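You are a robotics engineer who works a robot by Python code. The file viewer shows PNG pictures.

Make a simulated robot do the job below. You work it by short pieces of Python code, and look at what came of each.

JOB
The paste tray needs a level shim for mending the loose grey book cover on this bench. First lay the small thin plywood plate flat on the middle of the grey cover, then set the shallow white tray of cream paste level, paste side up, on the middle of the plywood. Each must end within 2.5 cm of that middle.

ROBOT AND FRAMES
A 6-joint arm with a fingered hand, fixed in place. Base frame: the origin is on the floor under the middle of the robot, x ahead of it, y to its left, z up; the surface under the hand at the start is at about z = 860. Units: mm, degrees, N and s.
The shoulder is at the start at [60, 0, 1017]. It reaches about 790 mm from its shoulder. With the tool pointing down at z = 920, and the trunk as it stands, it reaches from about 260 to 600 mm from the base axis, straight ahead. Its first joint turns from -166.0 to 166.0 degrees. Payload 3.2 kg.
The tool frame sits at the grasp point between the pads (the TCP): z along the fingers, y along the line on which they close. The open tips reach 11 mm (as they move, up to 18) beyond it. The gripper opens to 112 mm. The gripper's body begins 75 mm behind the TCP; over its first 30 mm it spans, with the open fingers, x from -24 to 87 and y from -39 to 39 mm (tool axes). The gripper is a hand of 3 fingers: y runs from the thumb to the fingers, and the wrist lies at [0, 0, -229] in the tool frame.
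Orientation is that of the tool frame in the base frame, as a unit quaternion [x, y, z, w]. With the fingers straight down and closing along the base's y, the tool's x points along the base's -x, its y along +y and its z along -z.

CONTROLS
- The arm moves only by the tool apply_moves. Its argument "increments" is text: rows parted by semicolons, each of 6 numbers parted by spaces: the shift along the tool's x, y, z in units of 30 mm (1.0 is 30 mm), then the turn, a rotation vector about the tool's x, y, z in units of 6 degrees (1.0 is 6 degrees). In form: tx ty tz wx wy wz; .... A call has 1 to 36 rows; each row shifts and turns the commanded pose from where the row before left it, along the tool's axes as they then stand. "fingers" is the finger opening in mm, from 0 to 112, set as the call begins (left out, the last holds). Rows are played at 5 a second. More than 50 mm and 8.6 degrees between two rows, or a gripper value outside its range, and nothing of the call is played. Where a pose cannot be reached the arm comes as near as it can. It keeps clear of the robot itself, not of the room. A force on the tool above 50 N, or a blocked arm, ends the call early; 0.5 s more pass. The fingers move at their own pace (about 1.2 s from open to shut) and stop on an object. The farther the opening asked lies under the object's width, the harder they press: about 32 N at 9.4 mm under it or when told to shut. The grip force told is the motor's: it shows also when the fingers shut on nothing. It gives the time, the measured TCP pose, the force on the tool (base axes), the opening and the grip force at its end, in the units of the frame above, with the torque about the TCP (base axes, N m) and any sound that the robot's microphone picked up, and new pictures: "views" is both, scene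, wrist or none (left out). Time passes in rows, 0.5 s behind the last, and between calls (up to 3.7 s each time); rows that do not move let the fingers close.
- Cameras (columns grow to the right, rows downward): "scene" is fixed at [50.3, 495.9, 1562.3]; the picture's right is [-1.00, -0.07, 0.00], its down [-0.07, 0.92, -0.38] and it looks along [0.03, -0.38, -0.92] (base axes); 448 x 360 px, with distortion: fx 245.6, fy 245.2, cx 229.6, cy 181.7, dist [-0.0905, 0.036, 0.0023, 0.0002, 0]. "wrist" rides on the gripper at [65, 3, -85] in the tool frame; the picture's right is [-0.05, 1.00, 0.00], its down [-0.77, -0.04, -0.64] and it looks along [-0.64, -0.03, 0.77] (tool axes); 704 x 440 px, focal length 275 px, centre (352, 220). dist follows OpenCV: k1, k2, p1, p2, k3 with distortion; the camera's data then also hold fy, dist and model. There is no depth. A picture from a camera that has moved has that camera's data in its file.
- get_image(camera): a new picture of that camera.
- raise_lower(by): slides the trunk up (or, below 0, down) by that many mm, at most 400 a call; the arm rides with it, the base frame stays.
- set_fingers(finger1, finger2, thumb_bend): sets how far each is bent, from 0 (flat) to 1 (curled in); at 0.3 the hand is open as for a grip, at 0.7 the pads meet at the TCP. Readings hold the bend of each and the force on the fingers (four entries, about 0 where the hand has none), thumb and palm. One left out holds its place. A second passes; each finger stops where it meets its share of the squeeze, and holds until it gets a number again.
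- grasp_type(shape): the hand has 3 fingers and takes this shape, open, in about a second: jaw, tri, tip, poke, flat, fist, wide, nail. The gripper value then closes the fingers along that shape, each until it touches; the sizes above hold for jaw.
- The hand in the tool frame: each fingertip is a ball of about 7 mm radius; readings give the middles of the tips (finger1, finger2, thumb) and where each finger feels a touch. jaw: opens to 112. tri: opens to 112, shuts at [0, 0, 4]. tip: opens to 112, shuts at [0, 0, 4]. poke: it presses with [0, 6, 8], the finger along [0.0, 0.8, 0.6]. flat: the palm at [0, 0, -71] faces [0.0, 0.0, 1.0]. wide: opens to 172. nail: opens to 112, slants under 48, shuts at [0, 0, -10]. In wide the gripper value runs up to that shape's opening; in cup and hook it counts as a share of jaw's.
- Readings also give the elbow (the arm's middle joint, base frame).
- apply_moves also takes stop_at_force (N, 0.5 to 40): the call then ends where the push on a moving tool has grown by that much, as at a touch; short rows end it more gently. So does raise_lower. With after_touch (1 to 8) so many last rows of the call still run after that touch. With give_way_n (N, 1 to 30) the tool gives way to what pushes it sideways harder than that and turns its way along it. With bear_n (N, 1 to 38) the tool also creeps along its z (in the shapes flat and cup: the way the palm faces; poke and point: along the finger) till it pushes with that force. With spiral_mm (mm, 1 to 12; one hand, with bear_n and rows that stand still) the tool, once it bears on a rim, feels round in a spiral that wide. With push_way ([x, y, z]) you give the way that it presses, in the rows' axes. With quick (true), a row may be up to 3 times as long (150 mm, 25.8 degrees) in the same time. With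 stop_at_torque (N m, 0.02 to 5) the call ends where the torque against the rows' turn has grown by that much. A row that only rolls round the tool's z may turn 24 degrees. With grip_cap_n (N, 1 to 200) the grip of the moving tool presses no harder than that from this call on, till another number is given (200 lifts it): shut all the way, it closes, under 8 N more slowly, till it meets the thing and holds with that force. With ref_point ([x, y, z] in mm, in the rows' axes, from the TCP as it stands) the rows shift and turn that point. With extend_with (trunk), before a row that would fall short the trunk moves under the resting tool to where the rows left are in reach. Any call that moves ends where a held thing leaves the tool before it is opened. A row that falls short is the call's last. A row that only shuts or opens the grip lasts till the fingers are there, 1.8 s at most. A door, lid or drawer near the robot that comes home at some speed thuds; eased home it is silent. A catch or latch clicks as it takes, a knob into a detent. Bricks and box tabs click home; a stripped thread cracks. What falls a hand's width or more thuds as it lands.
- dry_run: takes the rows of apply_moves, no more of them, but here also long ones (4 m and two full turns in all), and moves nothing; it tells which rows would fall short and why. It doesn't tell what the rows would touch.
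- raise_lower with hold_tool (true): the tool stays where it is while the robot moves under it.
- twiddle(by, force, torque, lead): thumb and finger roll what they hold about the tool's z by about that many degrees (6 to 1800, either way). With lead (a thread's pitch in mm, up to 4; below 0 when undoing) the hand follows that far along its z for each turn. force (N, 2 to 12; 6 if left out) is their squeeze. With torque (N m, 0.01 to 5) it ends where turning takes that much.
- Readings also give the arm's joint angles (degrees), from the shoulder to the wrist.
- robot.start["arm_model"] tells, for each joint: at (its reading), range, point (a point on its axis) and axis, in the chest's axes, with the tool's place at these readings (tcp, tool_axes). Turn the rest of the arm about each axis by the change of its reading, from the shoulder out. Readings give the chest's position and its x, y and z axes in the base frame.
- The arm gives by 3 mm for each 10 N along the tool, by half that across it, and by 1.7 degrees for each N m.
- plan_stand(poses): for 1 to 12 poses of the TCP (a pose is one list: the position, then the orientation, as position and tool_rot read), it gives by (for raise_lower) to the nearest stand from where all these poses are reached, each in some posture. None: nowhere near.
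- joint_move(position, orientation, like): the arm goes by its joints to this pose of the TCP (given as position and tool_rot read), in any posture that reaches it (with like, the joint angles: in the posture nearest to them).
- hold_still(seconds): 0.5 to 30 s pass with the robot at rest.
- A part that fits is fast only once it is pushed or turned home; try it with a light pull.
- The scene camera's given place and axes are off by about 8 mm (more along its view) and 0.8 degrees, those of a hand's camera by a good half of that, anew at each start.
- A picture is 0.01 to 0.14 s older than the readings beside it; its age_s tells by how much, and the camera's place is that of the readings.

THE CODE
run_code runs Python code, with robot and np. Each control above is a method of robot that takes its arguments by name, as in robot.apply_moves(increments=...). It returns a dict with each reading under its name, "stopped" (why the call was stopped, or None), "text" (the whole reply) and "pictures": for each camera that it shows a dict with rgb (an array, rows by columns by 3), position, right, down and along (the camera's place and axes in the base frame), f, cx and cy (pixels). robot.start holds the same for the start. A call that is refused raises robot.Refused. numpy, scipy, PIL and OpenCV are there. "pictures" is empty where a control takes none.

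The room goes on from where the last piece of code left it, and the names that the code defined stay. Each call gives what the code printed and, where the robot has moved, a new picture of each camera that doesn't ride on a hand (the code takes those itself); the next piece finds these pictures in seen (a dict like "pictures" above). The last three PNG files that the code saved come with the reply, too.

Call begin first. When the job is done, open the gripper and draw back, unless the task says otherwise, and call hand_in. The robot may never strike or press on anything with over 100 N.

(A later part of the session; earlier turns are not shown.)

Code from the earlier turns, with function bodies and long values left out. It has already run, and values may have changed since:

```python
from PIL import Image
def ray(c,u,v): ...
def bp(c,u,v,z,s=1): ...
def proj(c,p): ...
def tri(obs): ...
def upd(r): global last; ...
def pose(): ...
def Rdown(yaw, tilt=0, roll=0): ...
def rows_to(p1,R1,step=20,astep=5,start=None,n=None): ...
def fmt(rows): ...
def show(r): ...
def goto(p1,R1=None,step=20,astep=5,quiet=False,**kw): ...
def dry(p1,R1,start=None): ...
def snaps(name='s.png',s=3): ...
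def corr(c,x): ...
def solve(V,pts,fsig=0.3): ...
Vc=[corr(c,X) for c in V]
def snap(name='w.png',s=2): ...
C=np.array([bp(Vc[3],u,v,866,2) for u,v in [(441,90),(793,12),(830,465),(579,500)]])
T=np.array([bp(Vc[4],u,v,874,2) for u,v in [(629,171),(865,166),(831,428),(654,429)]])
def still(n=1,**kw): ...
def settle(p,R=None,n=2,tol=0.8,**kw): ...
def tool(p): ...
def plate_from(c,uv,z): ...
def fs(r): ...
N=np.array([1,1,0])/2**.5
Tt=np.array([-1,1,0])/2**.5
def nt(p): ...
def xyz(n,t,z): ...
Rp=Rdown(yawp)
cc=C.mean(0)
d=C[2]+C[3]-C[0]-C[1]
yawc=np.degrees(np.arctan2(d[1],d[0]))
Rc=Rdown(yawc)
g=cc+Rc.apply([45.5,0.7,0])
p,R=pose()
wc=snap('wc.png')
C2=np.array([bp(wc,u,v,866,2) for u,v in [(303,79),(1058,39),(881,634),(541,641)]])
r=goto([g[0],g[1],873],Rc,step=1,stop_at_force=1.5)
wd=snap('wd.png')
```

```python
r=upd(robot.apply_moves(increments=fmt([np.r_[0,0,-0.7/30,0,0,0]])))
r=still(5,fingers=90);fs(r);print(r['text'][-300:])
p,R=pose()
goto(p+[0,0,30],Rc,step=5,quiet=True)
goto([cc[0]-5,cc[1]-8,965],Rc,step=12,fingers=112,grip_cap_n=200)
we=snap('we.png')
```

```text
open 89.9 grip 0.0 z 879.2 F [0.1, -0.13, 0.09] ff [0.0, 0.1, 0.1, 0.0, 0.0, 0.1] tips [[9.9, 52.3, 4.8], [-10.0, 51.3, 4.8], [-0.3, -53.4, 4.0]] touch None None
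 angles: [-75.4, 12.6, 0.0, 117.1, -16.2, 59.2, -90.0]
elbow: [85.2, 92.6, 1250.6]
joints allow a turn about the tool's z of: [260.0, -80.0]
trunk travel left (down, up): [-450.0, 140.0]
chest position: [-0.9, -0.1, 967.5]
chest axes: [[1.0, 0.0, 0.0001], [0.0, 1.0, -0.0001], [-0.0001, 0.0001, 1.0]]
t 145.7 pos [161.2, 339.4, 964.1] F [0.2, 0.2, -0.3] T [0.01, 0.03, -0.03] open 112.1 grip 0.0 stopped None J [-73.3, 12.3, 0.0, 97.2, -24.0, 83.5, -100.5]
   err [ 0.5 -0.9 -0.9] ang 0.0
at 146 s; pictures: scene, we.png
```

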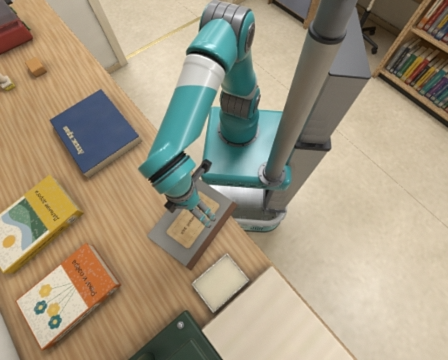

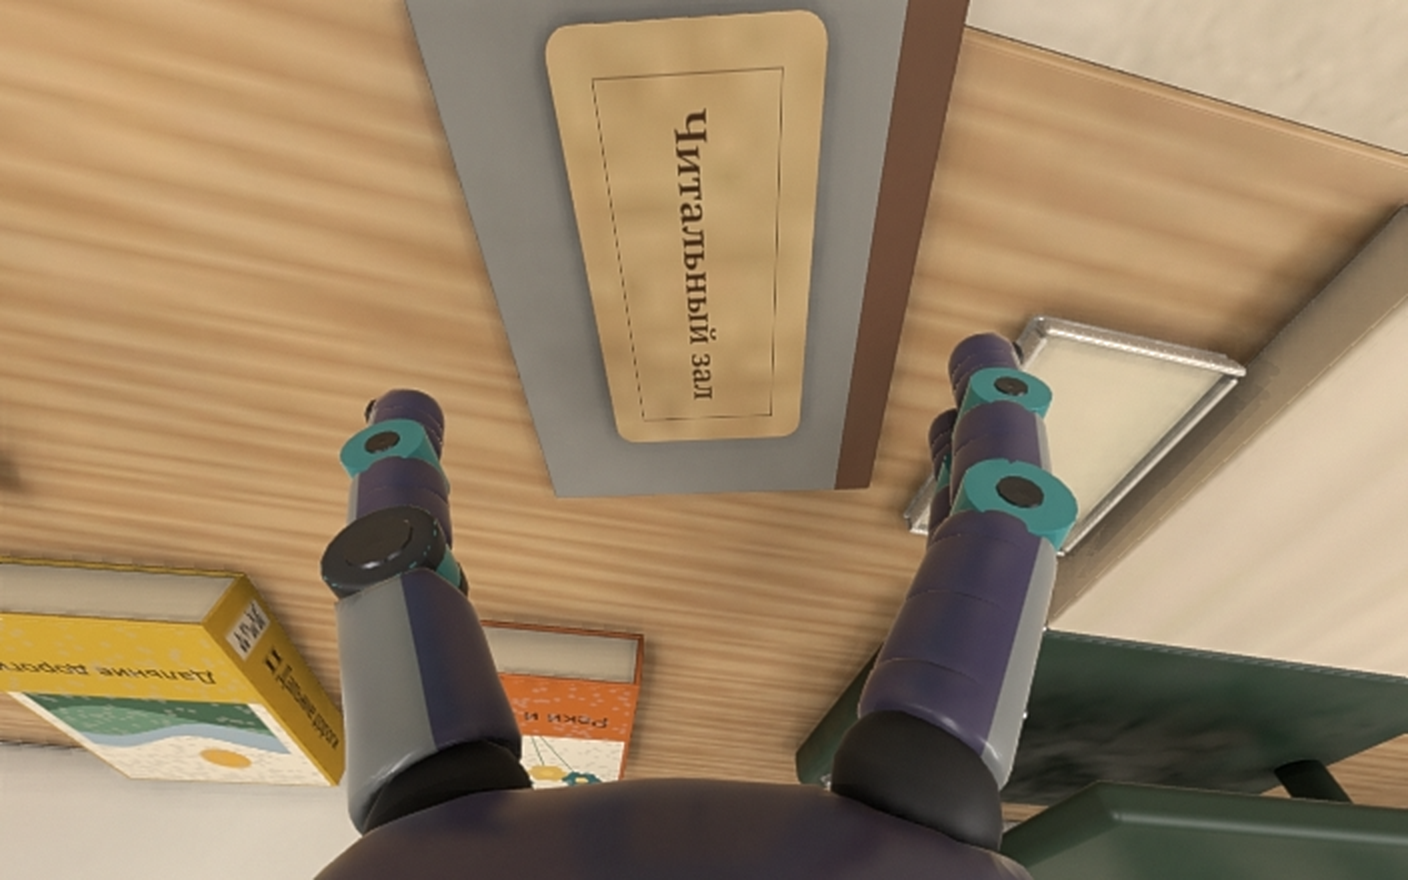

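```python
pc2,yaw2=plate_from(we,[(592,80),(783,67),(771,414),(643,420)],870);print('plate',pc2,yaw2,'off',pc2-cc)
print('cover far corners',[bp(we,u,v,866,2) for u,v in [(869,487),(557,496)]],C[2:])
print('platen',nt(tri([(Vc[4],865,655,2),(Vc[2],1300,562,2),(Vc[3],1085,705,2),(we,1105,786,2)])[0]))
print('column base',nt(bp(Vc[4],775,655,893,2)))
print('press base',nt([bp(Vc[4],u,v,860,2) for u,v in [(733,487),(835,485)]]))
print('board bottom',nt([bp(Vc[4],u,v,860,2) for u,v in [(908,0),(836,482)]]),'top',nt(tri([(Vc[4],849,509,2),(Vc[2],1187,461,2)])[0]))
print('tray',nt(T),nt(T.mean(0)))
Image.fromarray(wd['rgb'][250:410,490:704]).resize((1284,960),Image.LANCZOS).save('z.png')
r=upd(robot.grasp_type(shape='wide'));fs(r)
ims=[]
for o in (150,135,118):
    r=still(5,fingers=o);fs(r);ims.append(robot.get_image(camera='wrist')['pictures']['wrist']['rgb'])
Image.fromarray(np.hstack(ims[1:])).save('shapes.png')
```

```text
plate [164.  345.6 870. ] 60.1061100370996 off [-1.7 -2.7  4. ]
cover far corners [array([152.6, 483.2, 866. ]), array([287.6, 404.3, 866. ])] [[154.2 483.  866. ]
 [288.2 403.9 866. ]]
platen [518.9 353.  968.1]
column base [641.9 328.1 893. ]
press base [[520.9 300.8 860. ]
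 [520.8 360.  860. ]]
board bottom [[301.  359.  860. ]
 [518.5 360.3 860. ]] top [510.9 360.5 889.8]
tray [[348.8 260.5 874. ]
 [349.4 348.5 874. ]
 [469.6 349.4 874. ]
 [468.1 260.1 874. ]] [409.  304.7 874. ]
open 170.2 grip 0.1 z 964.0 F [0.5, 0.4, 0.2] ff [0.0, 0.1, 0.0, 0.1, 0.0, 0.0] tips [[9.9, 92.2, -16.5], [-9.6, 92.2, -17.4], [0.4, -91.9, -17.7]] touch None None
open 150.3 grip 0.0 z 964.0 F [-0.15, -0.16, 0.04] ff [0.0, 0.1, 0.0, 0.0, 0.0, 0.0] tips [[10.8, 82.3, -7.5], [-10.0, 81.9, -7.9], [0.4, -83.1, -9.9]] touch None None
open 134.0 grip 0.1 z 964.0 F [-0.12, -0.01, -0.07] ff [0.0, 0.1, 0.1, 0.0, 0.1, 0.0] tips [[10.6, 74.8, -1.7], [-9.5, 74.2, -2.8], [-0.4, -74.9, -2.8]] touch None None
open 115.1 grip 0.1 z 964.0 F [0.11, -0.03, 0.04] ff [0.0, 0.0, 0.0, 0.0, 0.0, 0.0] tips [[10.2, 65.7, 1.9], [-10.3, 66.0, 3.0], [-0.9, -65.3, 1.9]] touch None None
at 152 s; pictures: scene, z.png, shapes.png
```

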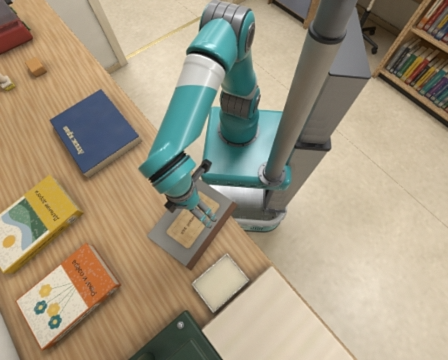

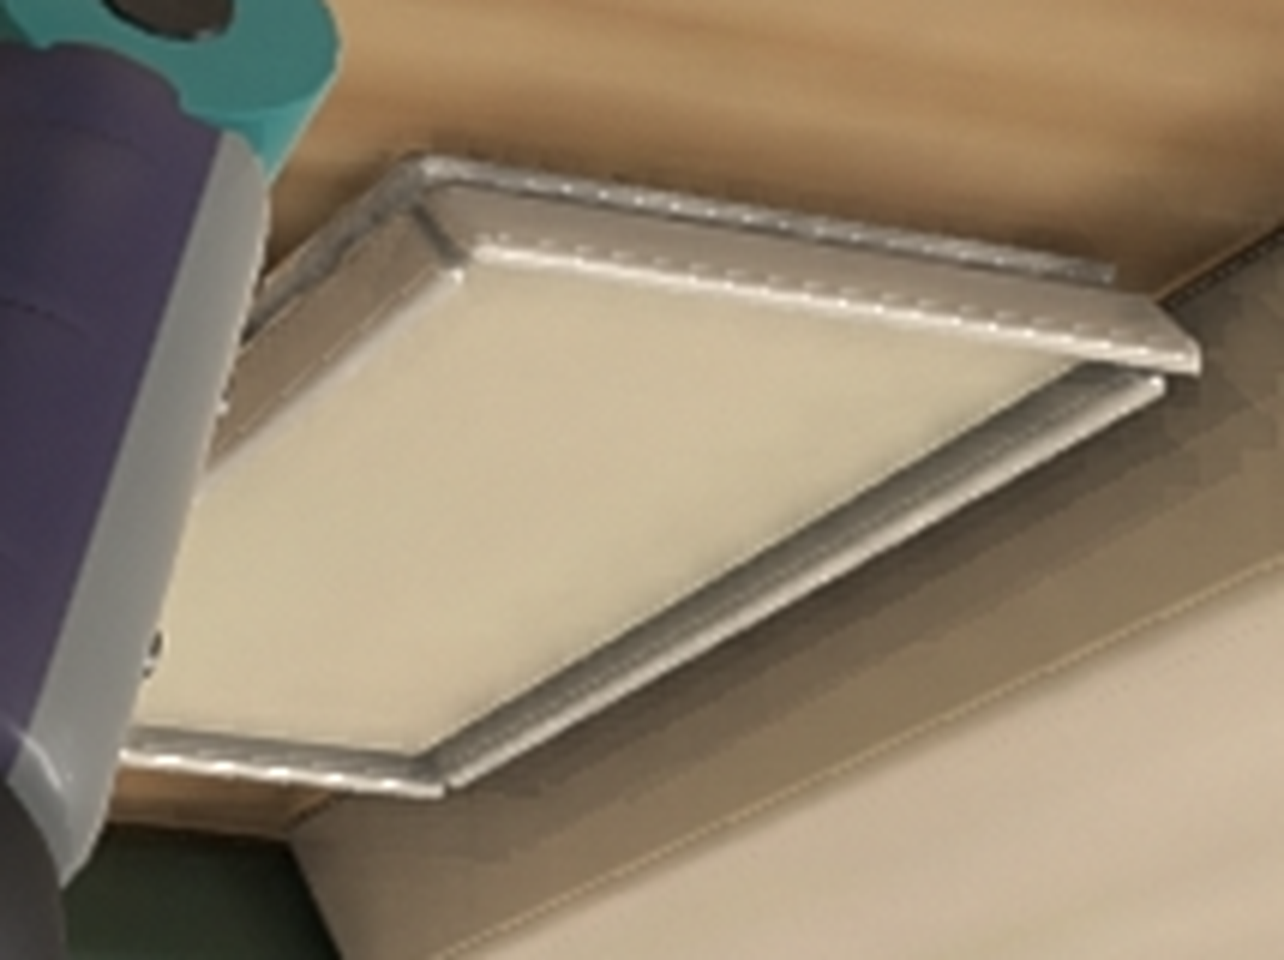

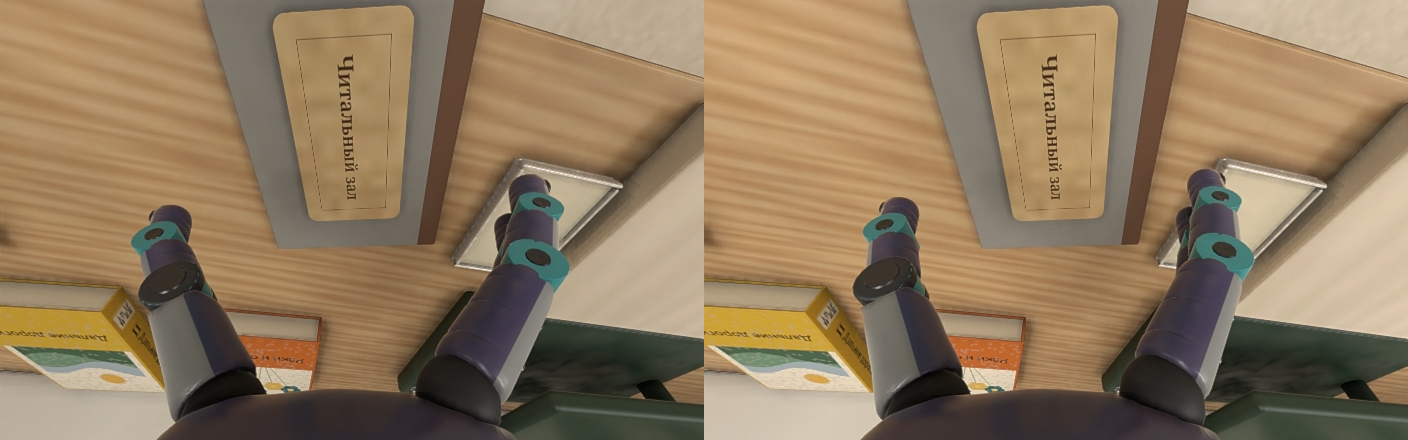

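```python
tc=T.mean(0); Rt=Rdown(-45)
still(3,fingers=142)
dry([tc[0],tc[1],950],Rt)
goto([cc[0]-20,cc[1]+20,965],Rdown(-45),step=15,astep=6)
goto([tc[0],tc[1],935],Rt,step=12)
wt=snap('wt.png');s=snaps()
```

```text
every row is in reach
fingertips at the last pose, as now bent (base frame): [[122.0, 567.0, 955.0], [136.0, 553.0, 955.0], [19.0, 450.0, 956.0]]
t 157.5 pos [145.8, 369.4, 965.3] F [-0.2, 0.3, 0.8] T [0.0, 0.0, -0.02] open 142.3 grip 0.1 stopped None J [-77.0, 17.2, 0.0, 90.0, -25.5, 87.0, 6.7]
   err [0.1 1.1 0.3] ang 0.4
t 160.6 pos [71.8, 503.3, 935.7] F [-0.1, -0.2, 0.1] T [0.0, 0.0, -0.07] open 142.3 grip 0.1 stopped None J [-88.5, 47.9, 0.0, 44.1, -34.0, 106.8, 9.6]
   err [-2.  -1.3  0.7] ang 0.1
at 161 s; pictures: scene, wt.png, s.png
```

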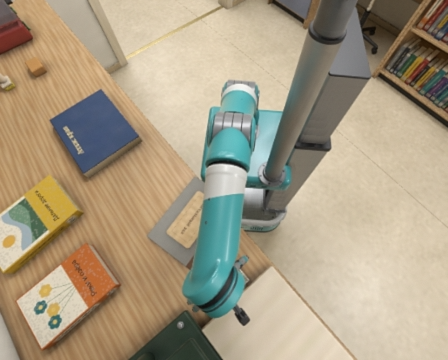

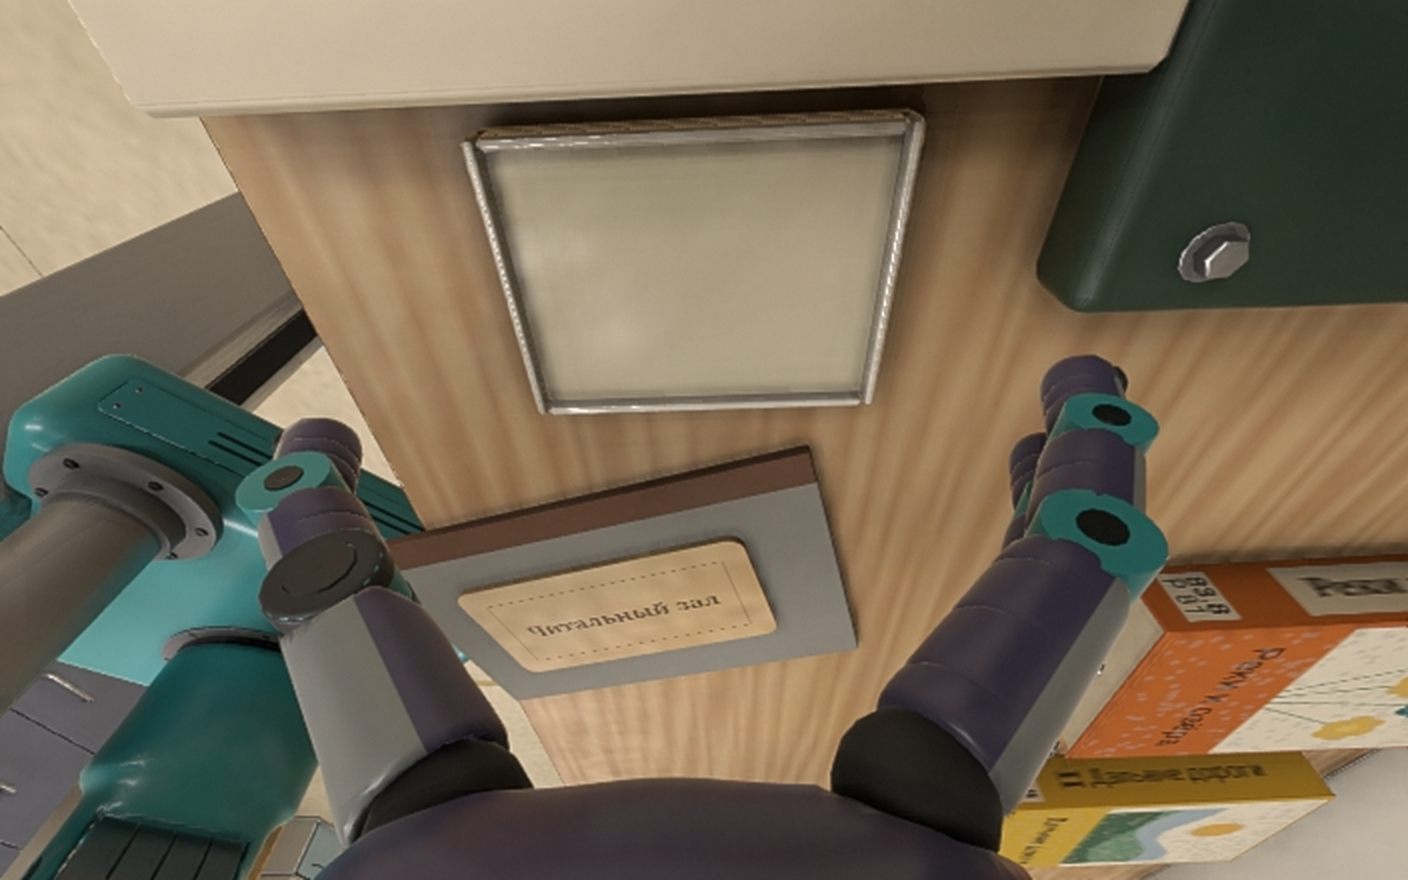

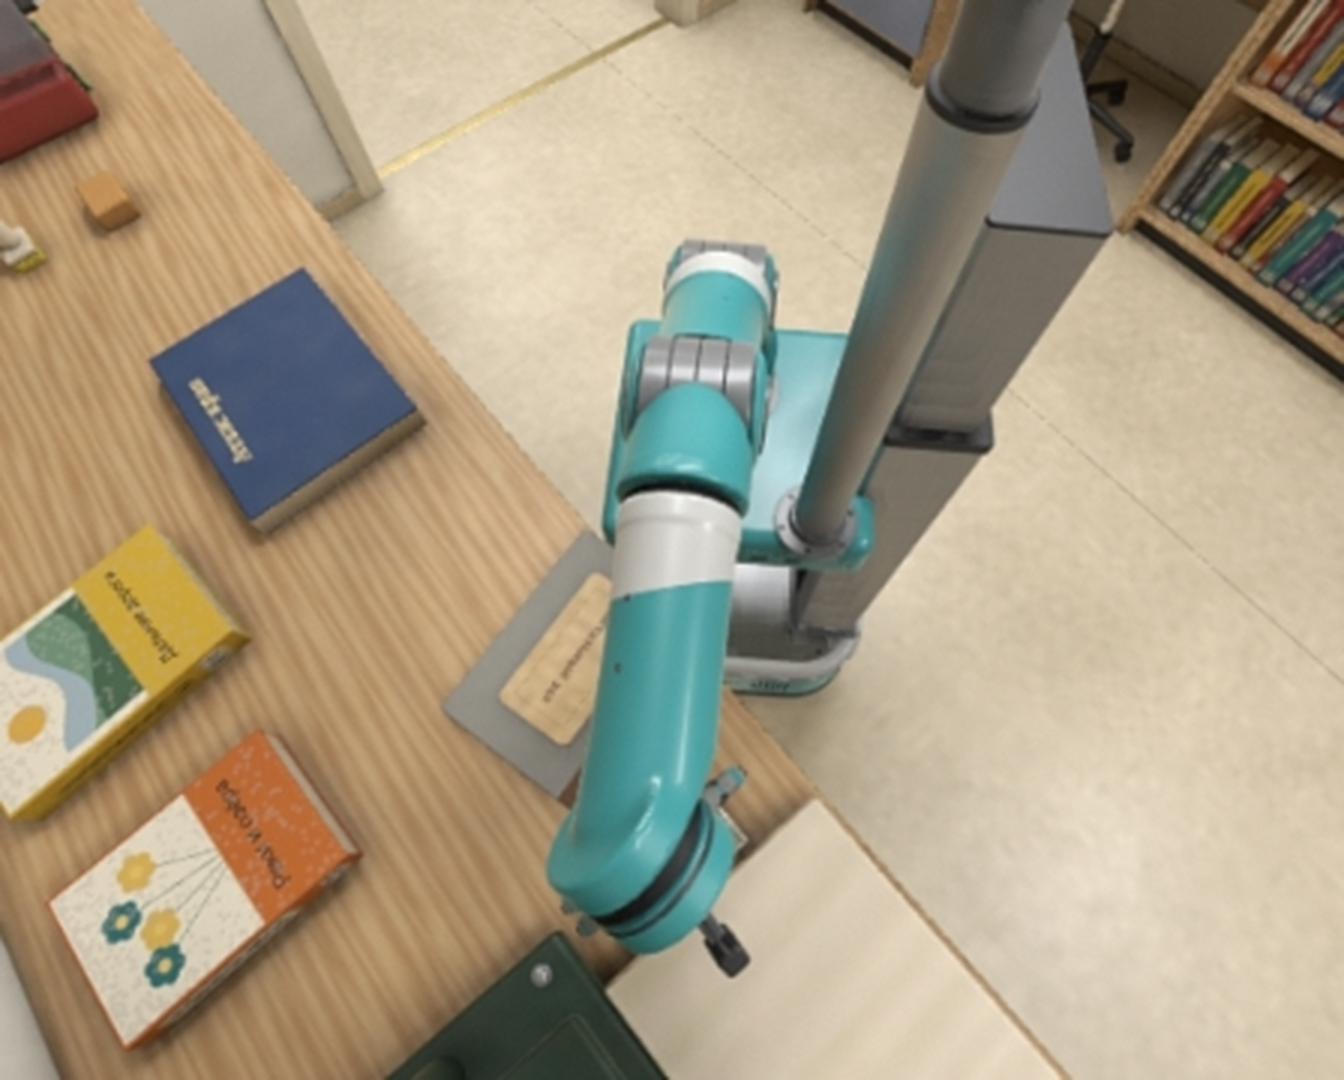

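```python
uvt=[(540,413),(461,143),(925,122),(872,403)];uv4=[(629,171),(865,166),(831,428),(654,429)]
for a,b in zip(uvt,uv4):
    p,e=tri([(wt,*a,2),(Vc[4],*b,2)]);print(nt(p),e)
T2=np.array([bp(wt,u,v,874,2) for u,v in uvt]);print(nt(T2),nt(T2.mean(0)))
tc=T2.mean(0);d=T2[2]+T2[3]-T2[0]-T2[1];yawt=np.degrees(np.arctan2(d[1],d[0]));print(tc,yawt)
Rt=Rdown(yawt-90)
still(3,fingers=136)
goto([tc[0],tc[1],895],Rt,step=6);settle([tc[0],tc[1],895],Rt)
r=goto([tc[0],tc[1],871.5],Rt,step=1.5,stop_at_force=2);fs(r)
wu=snap('wu.png')
```

```text
[348.6 260.9 870.6] [1.2, 1.2]
[349.  350.5 871.2] [1.5, 1.5]
[470.3 350.7 871.4] [1.2, 1.2]
[470.7 259.9 869.2] [0.7, 0.7]
[[349.2 264.5 874. ]
 [349.2 352.2 874. ]
 [468.5 352.  874. ]
 [468.5 264.  874. ]] [408.8 308.2 874. ]
[ 71.2 507.  874. ] 44.841859242978856
t 163.5 pos [72.9, 509.4, 896.0] F [-0.1, -0.7, -0.9] T [-0.03, 0.0, 0.01] open 137.2 grip 0.1 stopped None J [-88.6, 49.3, 0.0, 50.2, -29.3, 96.6, 14.4]
   err [1.7 2.4 1. ] ang 0.1
t 164.9 pos [72.3, 507.3, 896.3] F [-0.5, 0.8, -0.6] T [-0.03, 0.0, 0.0] open 137.2 grip 0.0 stopped None J [-88.6, 48.1, 0.0, 52.3, -28.6, 94.9, 15.3]
t 168.7 pos [71.0, 504.5, 870.3] F [1.0, -0.4, 0.2] T [0.02, 0.0, -0.02] open 137.2 grip 0.0 stopped None J [-88.8, 48.9, 0.0, 56.4, -26.3, 89.3, 17.8]
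   err [-0.2 -2.5 -1.2] ang 0.3
open 137.2 grip 0.0 z 870.3 F [1.0, -0.4, 0.2] ff [0.0, 0.0, 0.0, 0.1, 0.0, 0.1] tips [[9.8, 74.6, -2.9], [-9.9, 74.1, -2.5], [0.7, -74.9, -3.9]] touch None None
at 169 s; pictures: scene, wu.png
```

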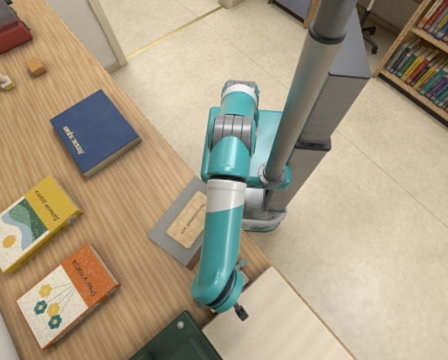

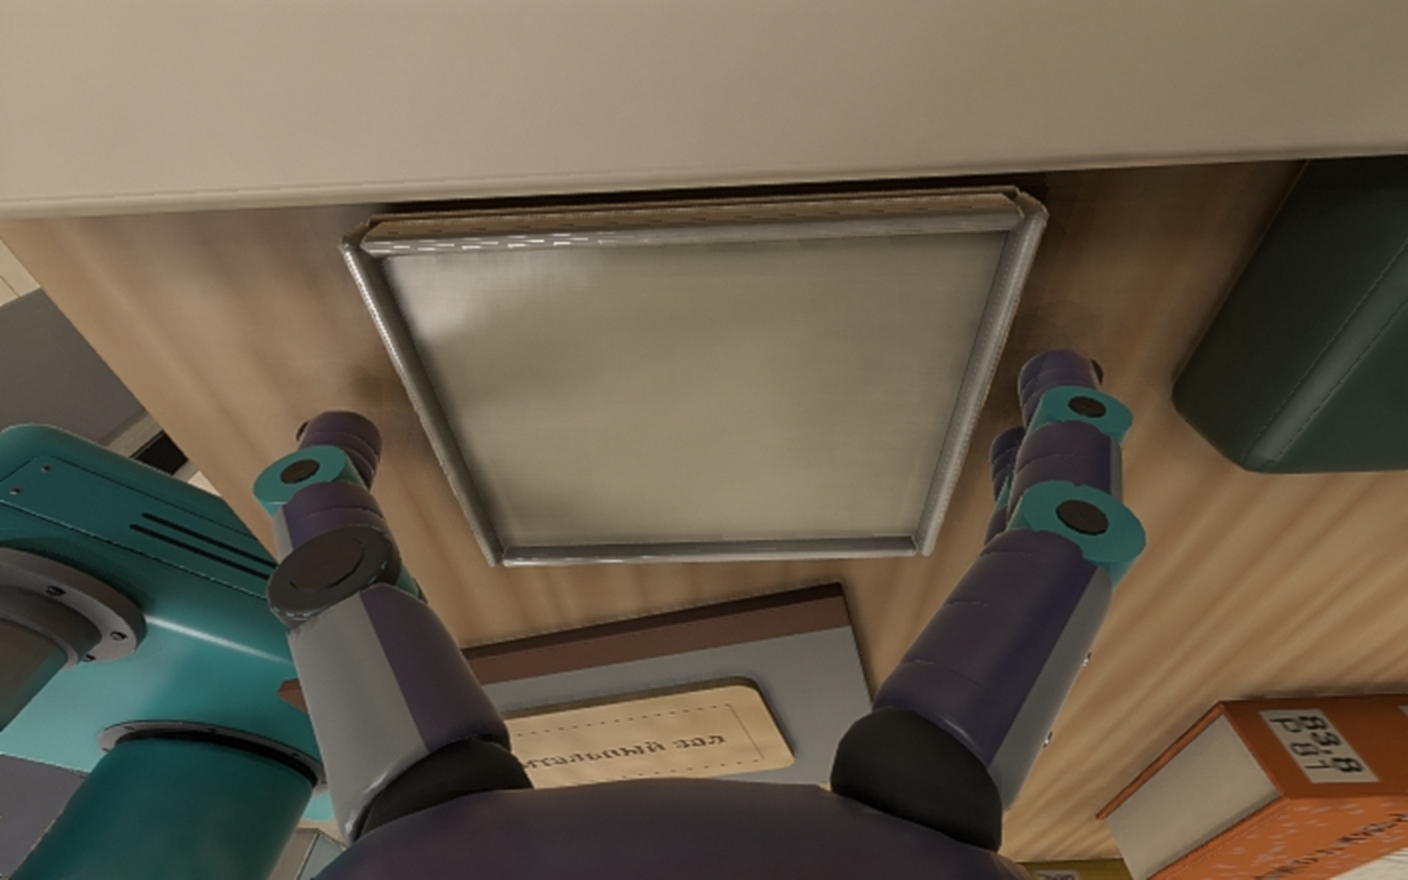

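```python
uvu=[(492,565),(340,247),(1048,212),(930,555)]
Q=[]
for a,b,c in zip(uvt,uvu,uv4):
    p,e=tri([(wt,*a,2),(wu,*b,2)]);p3,e3=tri([(wt,*a,2),(wu,*b,2),(Vc[4],*c,2)]);print(nt(p),e,nt(p3),e3);Q.append(p3)
Q=np.array(Q);print(tool(Q),tool(Q.mean(0)))
Image.fromarray(wu['rgb'][70:300,150:560]).resize((1640,920),Image.LANCZOS).save('z.png')
```

```text
[348.9 263.1 872.3] [0.4, 0.4] [348.5 261.1 870.9] [1.1, 0.2, 1.3]
[348.3 351.4 871.3] [0.3, 0.3] [348.9 350.7 871.4] [1.2, 0.6, 1.8]
[469.4 351.5 871.3] [0.0, 0.0] [470.5 350.8 870.5] [0.9, 0.6, 1.5]
[468.5 263.2 873.1] [0.3, 0.3] [470.  260.1 870.3] [0.9, 0.5, 0.7]
[[-45.7 -58.3  -0.2]
 [ 44.  -58.2  -1. ]
 [ 44.5  63.4  -0.5]
 [-46.2  63.3  -0.1]] [-0.8  2.5 -0.5]
at 169 s; pictures: z.png
```

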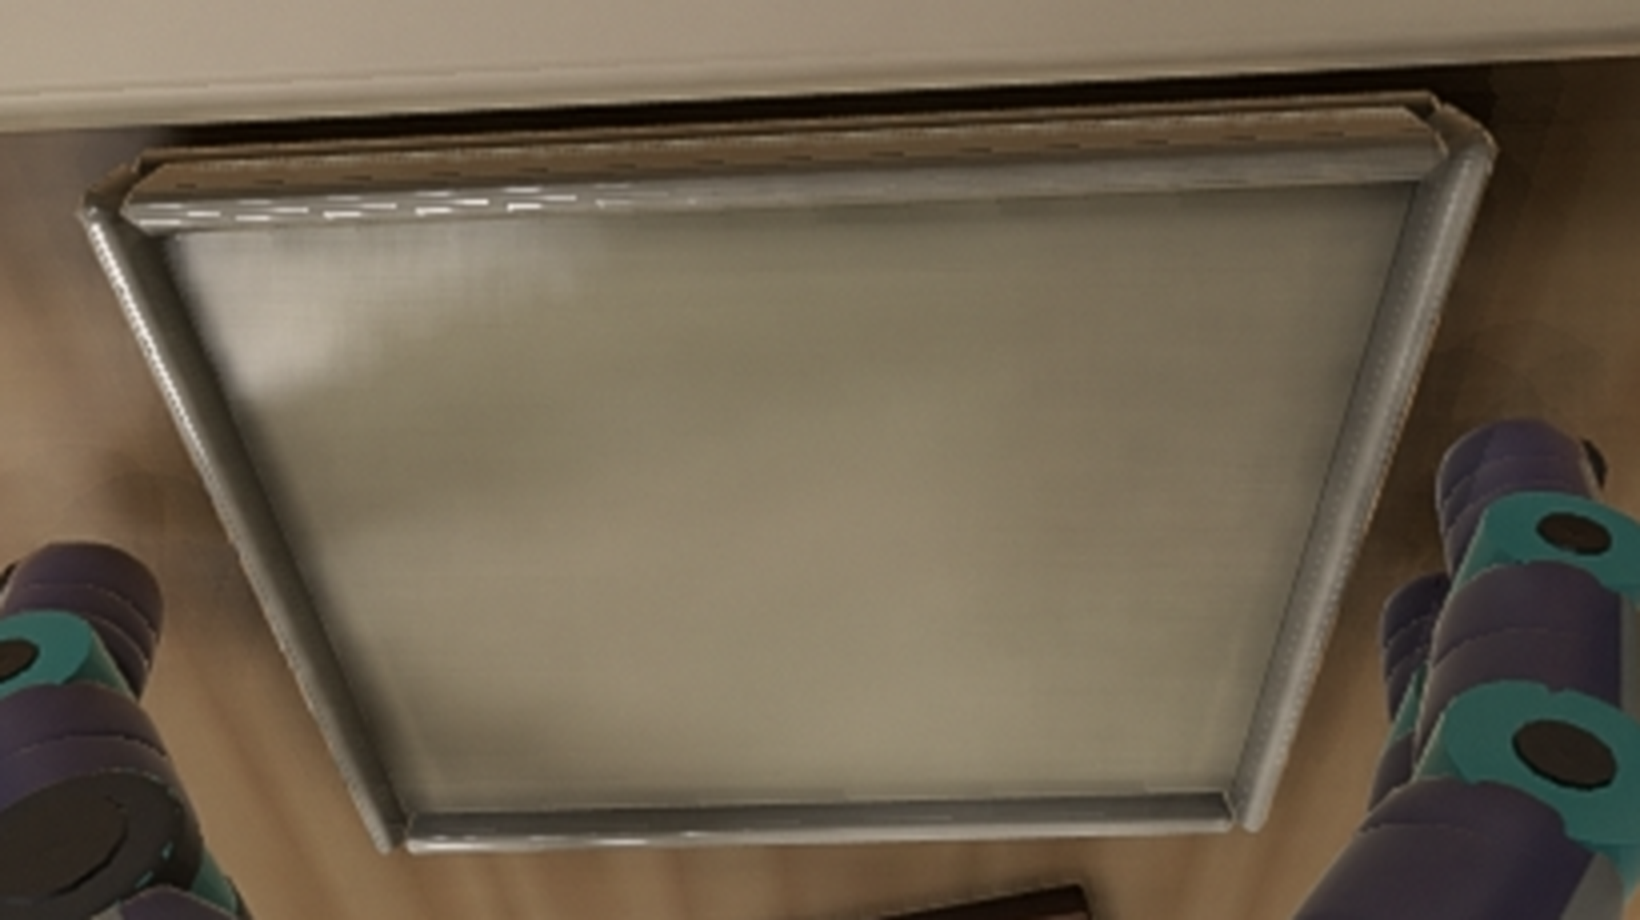

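```python
tc=Q.mean(0)
r=goto([tc[0],tc[1],869.3],Rt,step=1,stop_at_force=2);print(tool(tc))
fs(still(5,fingers=128,grip_cap_n=7))
fs(still(8,fingers=108,grip_cap_n=7))
fs(still(4,grip_cap_n=14))
wv=snap('wv.png')
```

```text
t 169.6 pos [73.2, 505.9, 869.5] F [0.7, 0.0, 0.5] T [-0.02, 0.04, -0.02] open 137.2 grip 0.0 stopped None J [-88.5, 49.1, 0.0, 56.1, -26.3, 89.3, 17.5]
   err [-0.2  0.2  0.2] ang 0.3
[-0.3 -0.  -1.3]
open 129.7 grip 0.1 z 869.2 F [-0.1, -0.05, 0.05] ff [0.1, 0.0, 0.0, 0.0, 0.0, 0.0] tips [[9.7, 69.7, 0.3], [-9.8, 71.0, -0.2], [0.7, -70.4, -2.3]] touch None None
open 117.6 grip 7.5 z 869.8 F [0.97, 1.04, 1.51] ff [3.6, 4.8, 0.1, 0.1, 6.7, 0.1] tips [[9.7, 65.9, 1.4], [-10.1, 66.3, 2.6], [0.1, -66.9, 1.3]] touch [[10.1, 60.1, -4.7], [-10.4, 60.2, -4.1], [-0.3, -59.8, -2.8]] None
open 116.2 grip 14.1 z 869.1 F [1.27, 2.19, 2.68] ff [7.0, 8.2, 0.0, 0.0, 12.6, 0.1] tips [[9.8, 64.7, 2.5], [-9.6, 64.9, 3.4], [0.3, -65.6, 1.3]] touch [[9.7, 59.2, -3.4], [-9.1, 60.4, -2.8], [1.0, -60.0, -2.8]] None
at 174 s; pictures: scene, wv.png
```

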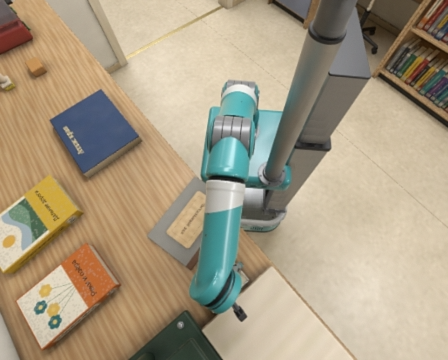

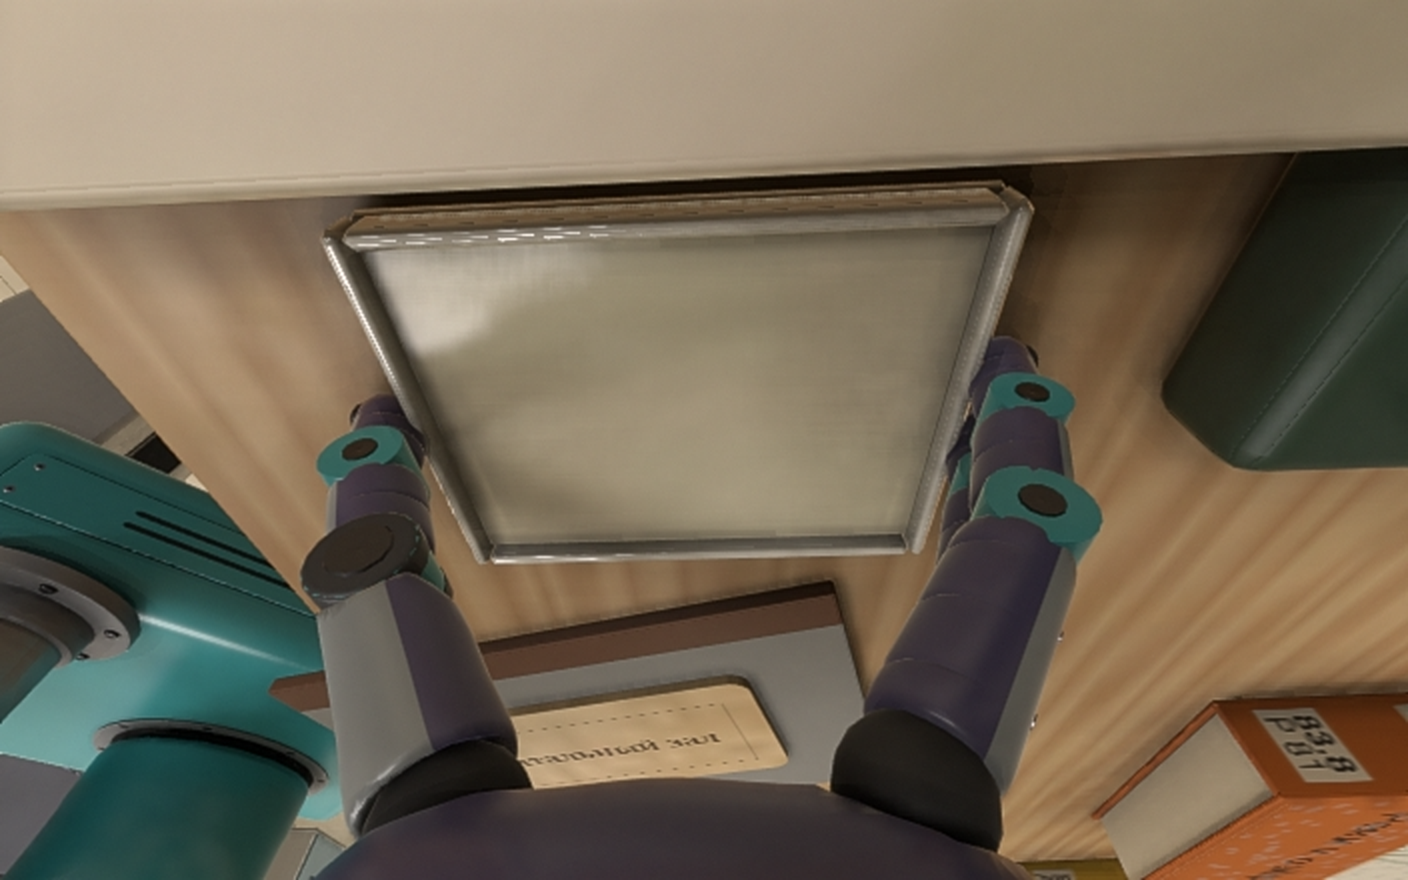

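```python
p,R=pose()
r=goto(p+[0,0,12]-Tt*2,Rt,step=2);fs(r)
fs(upd(robot.hold_still(seconds=1.5)))
ww=snap('ww.png')
```

```text
t 176.2 pos [74.5, 506.6, 881.2] F [1.3, 0.2, -2.8] T [0.02, 0.0, -0.03] open 112.4 grip 13.9 stopped None J [-88.3, 48.2, 0.0, 55.5, -26.8, 90.8, 16.7]
   err [-0.   0.8  0.1] ang 0.3
open 112.4 grip 13.9 z 881.2 F [1.3, 0.2, -2.8] ff [6.3, 8.5, 0.1, 0.1, 14.4, 0.1] tips [[9.8, 64.7, 2.5], [-9.6, 64.9, 3.4], [0.1, -67.3, 2.3]] touch [[9.9, 59.1, -3.0], [-9.6, 59.6, -1.9], [0.3, -61.4, -1.9]] None
open 112.1 grip 14.1 z 881.1 F [0.22, 0.18, -3.31] ff [6.3, 8.4, 0.1, 0.0, 14.5, 0.1] tips [[9.8, 64.7, 2.5], [-9.6, 64.9, 3.4], [0.1, -65.5, 1.7]] touch [[10.3, 58.9, -2.4], [-9.8, 59.1, -1.9], [-0.6, -60.9, -2.0]] None
at 178 s; pictures: scene, ww.png
```

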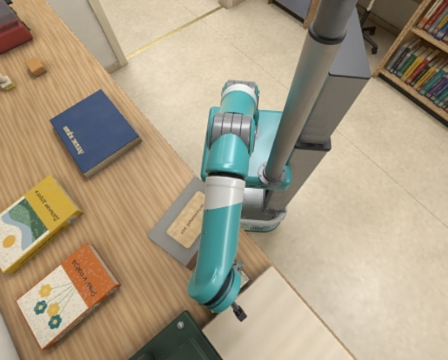

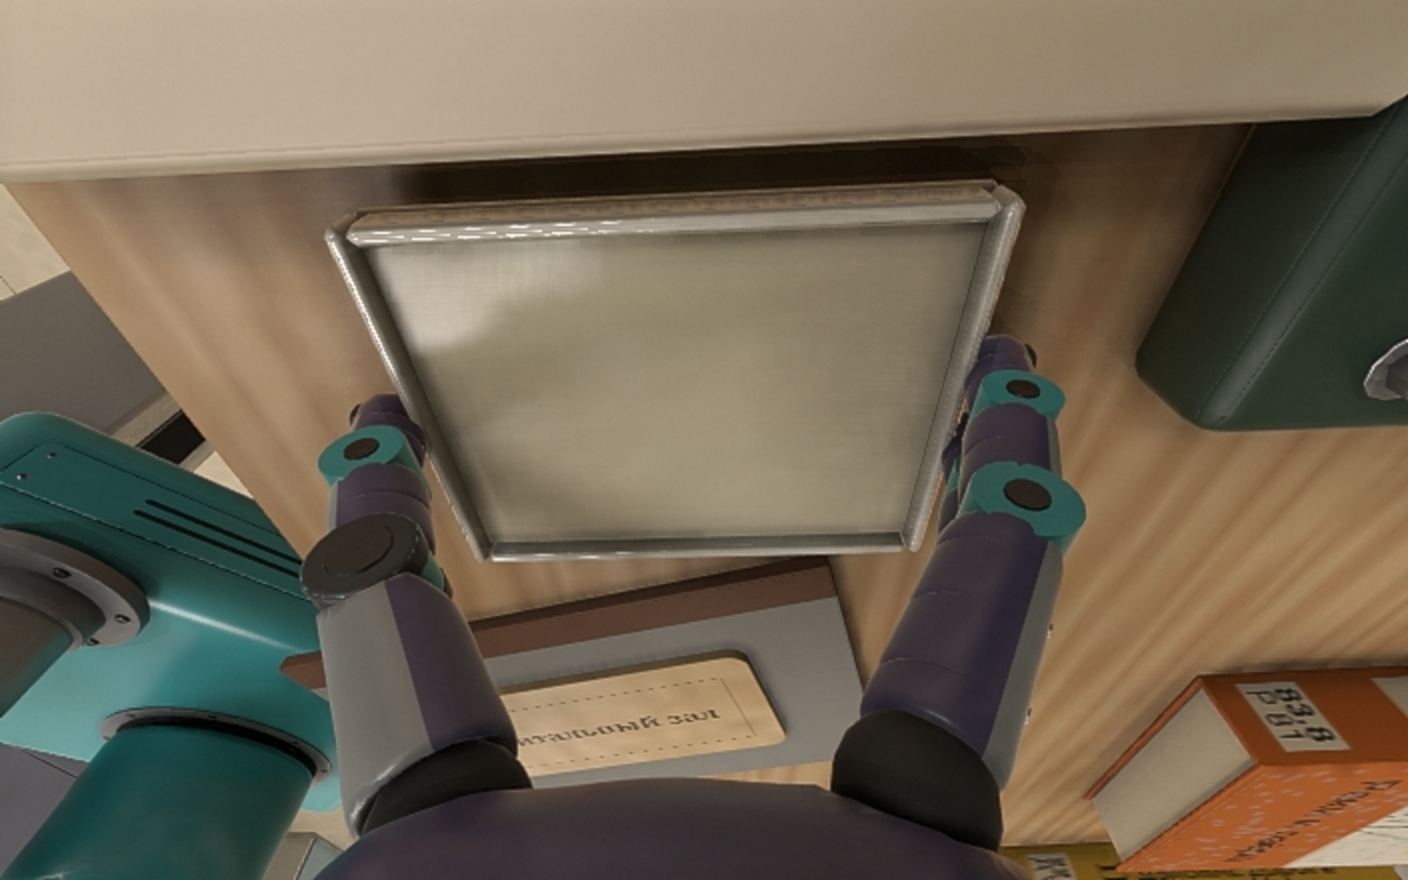

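```python
p,R=pose()
r=goto([*(p-Tt*8)[:2],900],Rt,step=3.5);fs(r)
Rf=Rdown(yaw2-90)
tgt=np.array([pc2[0]+0.5,pc2[1]+0.8,900])
if not r['stopped'] and r['grasp_force']>8:
    r=goto(tgt,Rf,step=6);fs(r)
wx=snap('wx.png');s=snaps()
```

```text
t 179.1 pos [80.8, 498.8, 901.9] F [-1.2, 0.4, -4.3] T [-0.01, 0.03, 0.04] open 112.2 grip 13.8 stopped None J [-87.7, 45.8, 0.0, 55.7, -27.9, 93.6, 14.4]
   err [ 0.7 -2.2  1.9] ang 0.5
open 112.2 grip 13.8 z 901.9 F [-1.2, 0.4, -4.3] ff [6.4, 8.2, 0.0, 0.1, 14.4, 0.1] tips [[9.8, 64.7, 2.5], [-9.6, 64.9, 3.4], [0.1, -65.5, 1.7]] touch [[10.6, 59.4, -1.5], [-9.8, 59.0, -2.3], [0.8, -60.7, -1.4]] None
t 185.3 pos [163.3, 345.7, 899.2] F [0.9, 0.6, -2.8] T [-0.02, -0.01, 0.01] open 113.6 grip 14.1 stopped None J [-73.5, 17.8, 0.0, 104.4, -18.8, 68.2, -4.9]
   err [-1.2 -0.7 -0.8] ang 0.5
open 113.6 grip 14.1 z 899.2 F [0.9, 0.6, -2.8] ff [5.8, 8.7, 0.0, 0.0, 14.2, 0.0] tips [[9.8, 64.7, 2.5], [-9.6, 64.9, 3.4], [0.1, -65.5, 1.7]] touch [[9.3, 60.2, -1.9], [-10.1, 59.9, -2.4], [-0.5, -59.7, -0.3]] None
at 185 s; pictures: scene, wx.png, s.png
```

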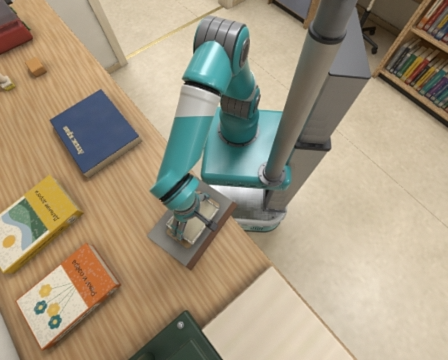

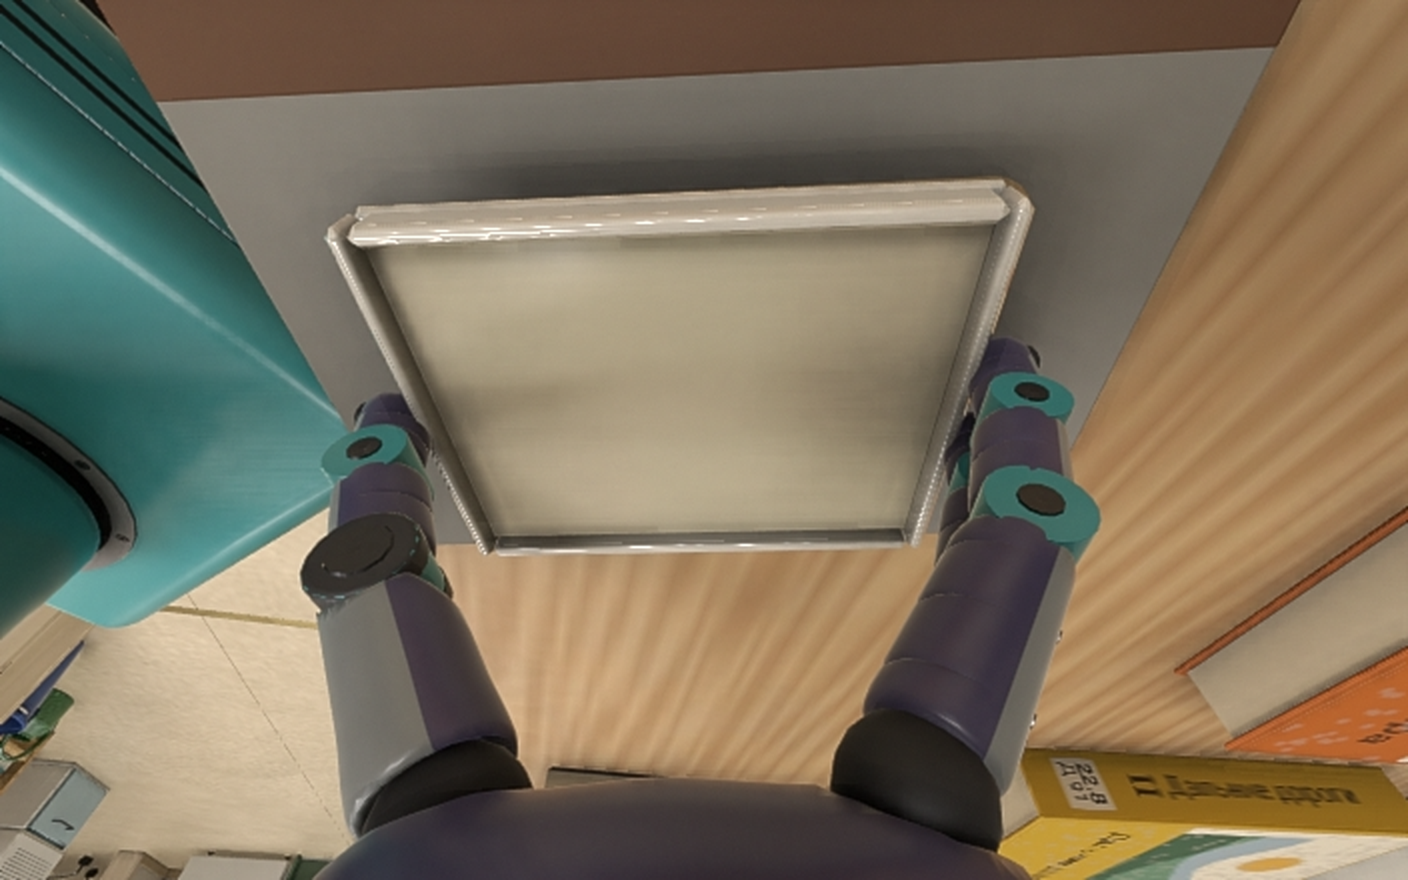

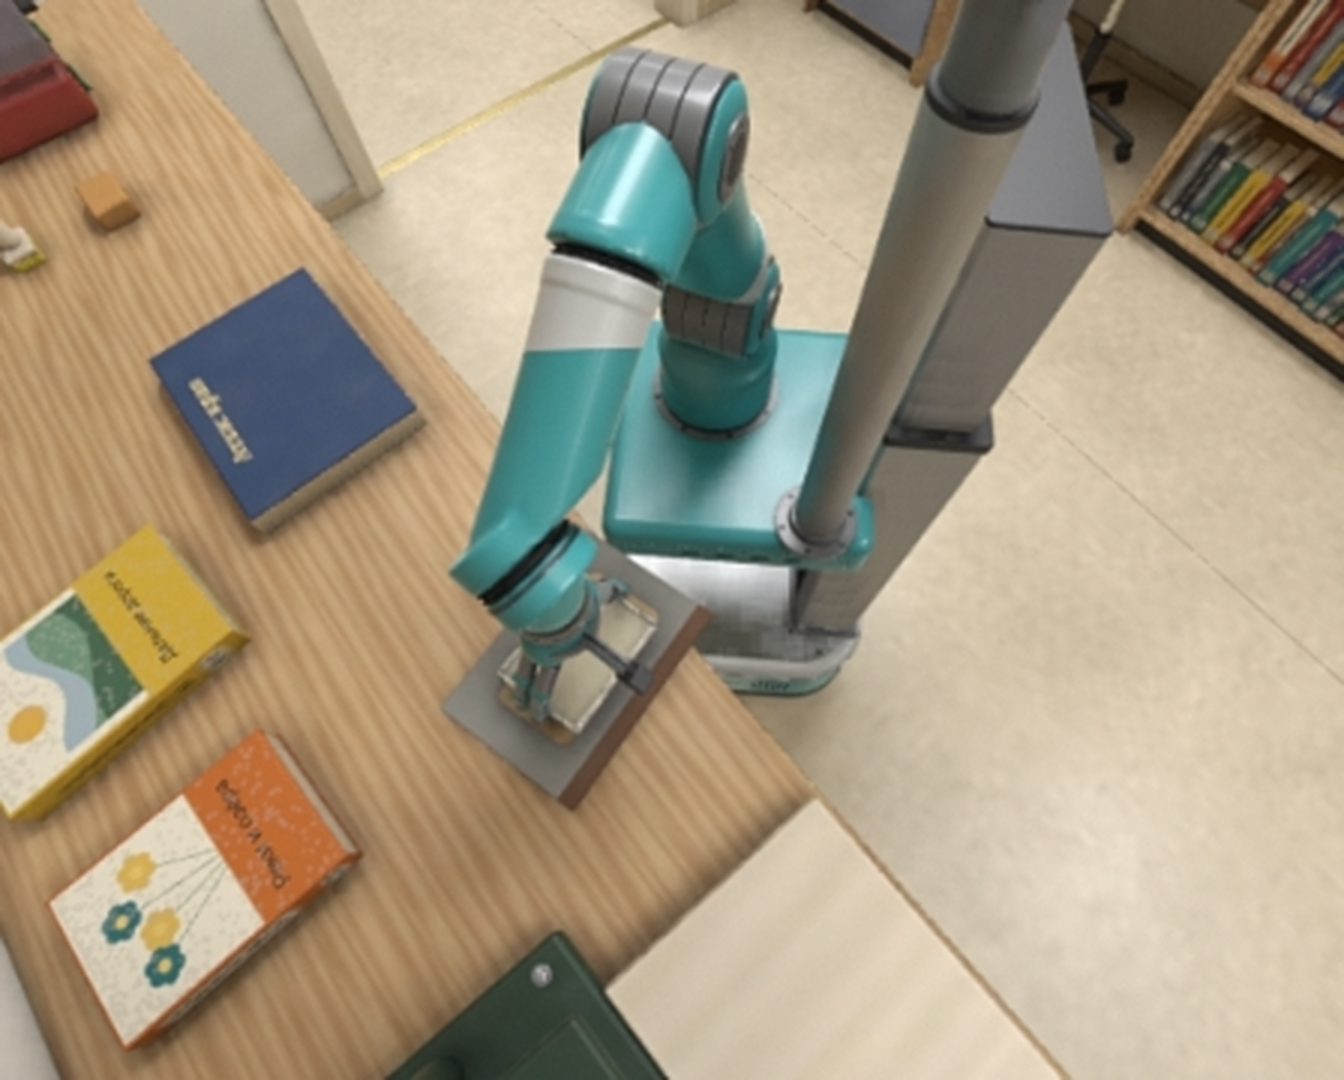

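```python
r=goto([tgt[0],tgt[1],888],Rf,step=3)
r=goto([tgt[0],tgt[1],875],Rf,step=0.8,stop_at_force=3.5);fs(r)
fs(upd(robot.hold_still(seconds=1)))
wy=snap('wy.png')
```

```text
t 186.5 pos [163.4, 347.8, 888.0] F [-0.4, 0.6, -3.9] T [-0.01, -0.01, 0.03] open 113.9 grip 13.7 stopped None J [-73.3, 18.8, 0.0, 105.4, -17.8, 65.4, -4.8]
   err [-1.1  1.4  0. ] ang 0.1
t 188.9 pos [165.0, 347.0, 882.4] F [-0.1, 0.8, -2.9] T [-0.03, 0.01, 0.01] open 113.3 grip 14.0 stopped stopped in row 10: the force on the tool changed by as much as was asked; the commanded pose now lies on the row's line, as far along as the tool got J [-73.1, 19.3, 0.0, 106.1, -17.3, 64.1, -4.6]
   err [0.5 0.6 7.4] ang 0.2
open 113.3 grip 14.0 z 882.4 F [-0.1, 0.8, -2.9] ff [6.1, 8.0, 0.0, 0.1, 14.2, 0.0] tips [[9.8, 64.7, 2.5], [-9.6, 64.9, 3.4], [0.1, -65.5, 1.7]] touch [[10.0, 60.2, -2.1], [-9.5, 60.2, -2.2], [0.1, -60.0, -1.3]] stopped in row 10: the force on the tool changed by as much as was asked; the commanded pose now lies on the row's line, as far along as the tool got
open 113.2 grip 13.5 z 882.5 F [0.4, 0.13, -2.5] ff [6.1, 8.1, 0.1, 0.1, 14.3, 0.1] tips [[9.8, 64.7, 2.5], [-9.6, 64.9, 3.4], [0.1, -65.5, 1.7]] touch [[10.3, 59.9, -2.2], [-9.7, 59.7, -2.3], [0.4, -60.1, -2.0]] None
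at 190 s; pictures: scene, wy.png
```

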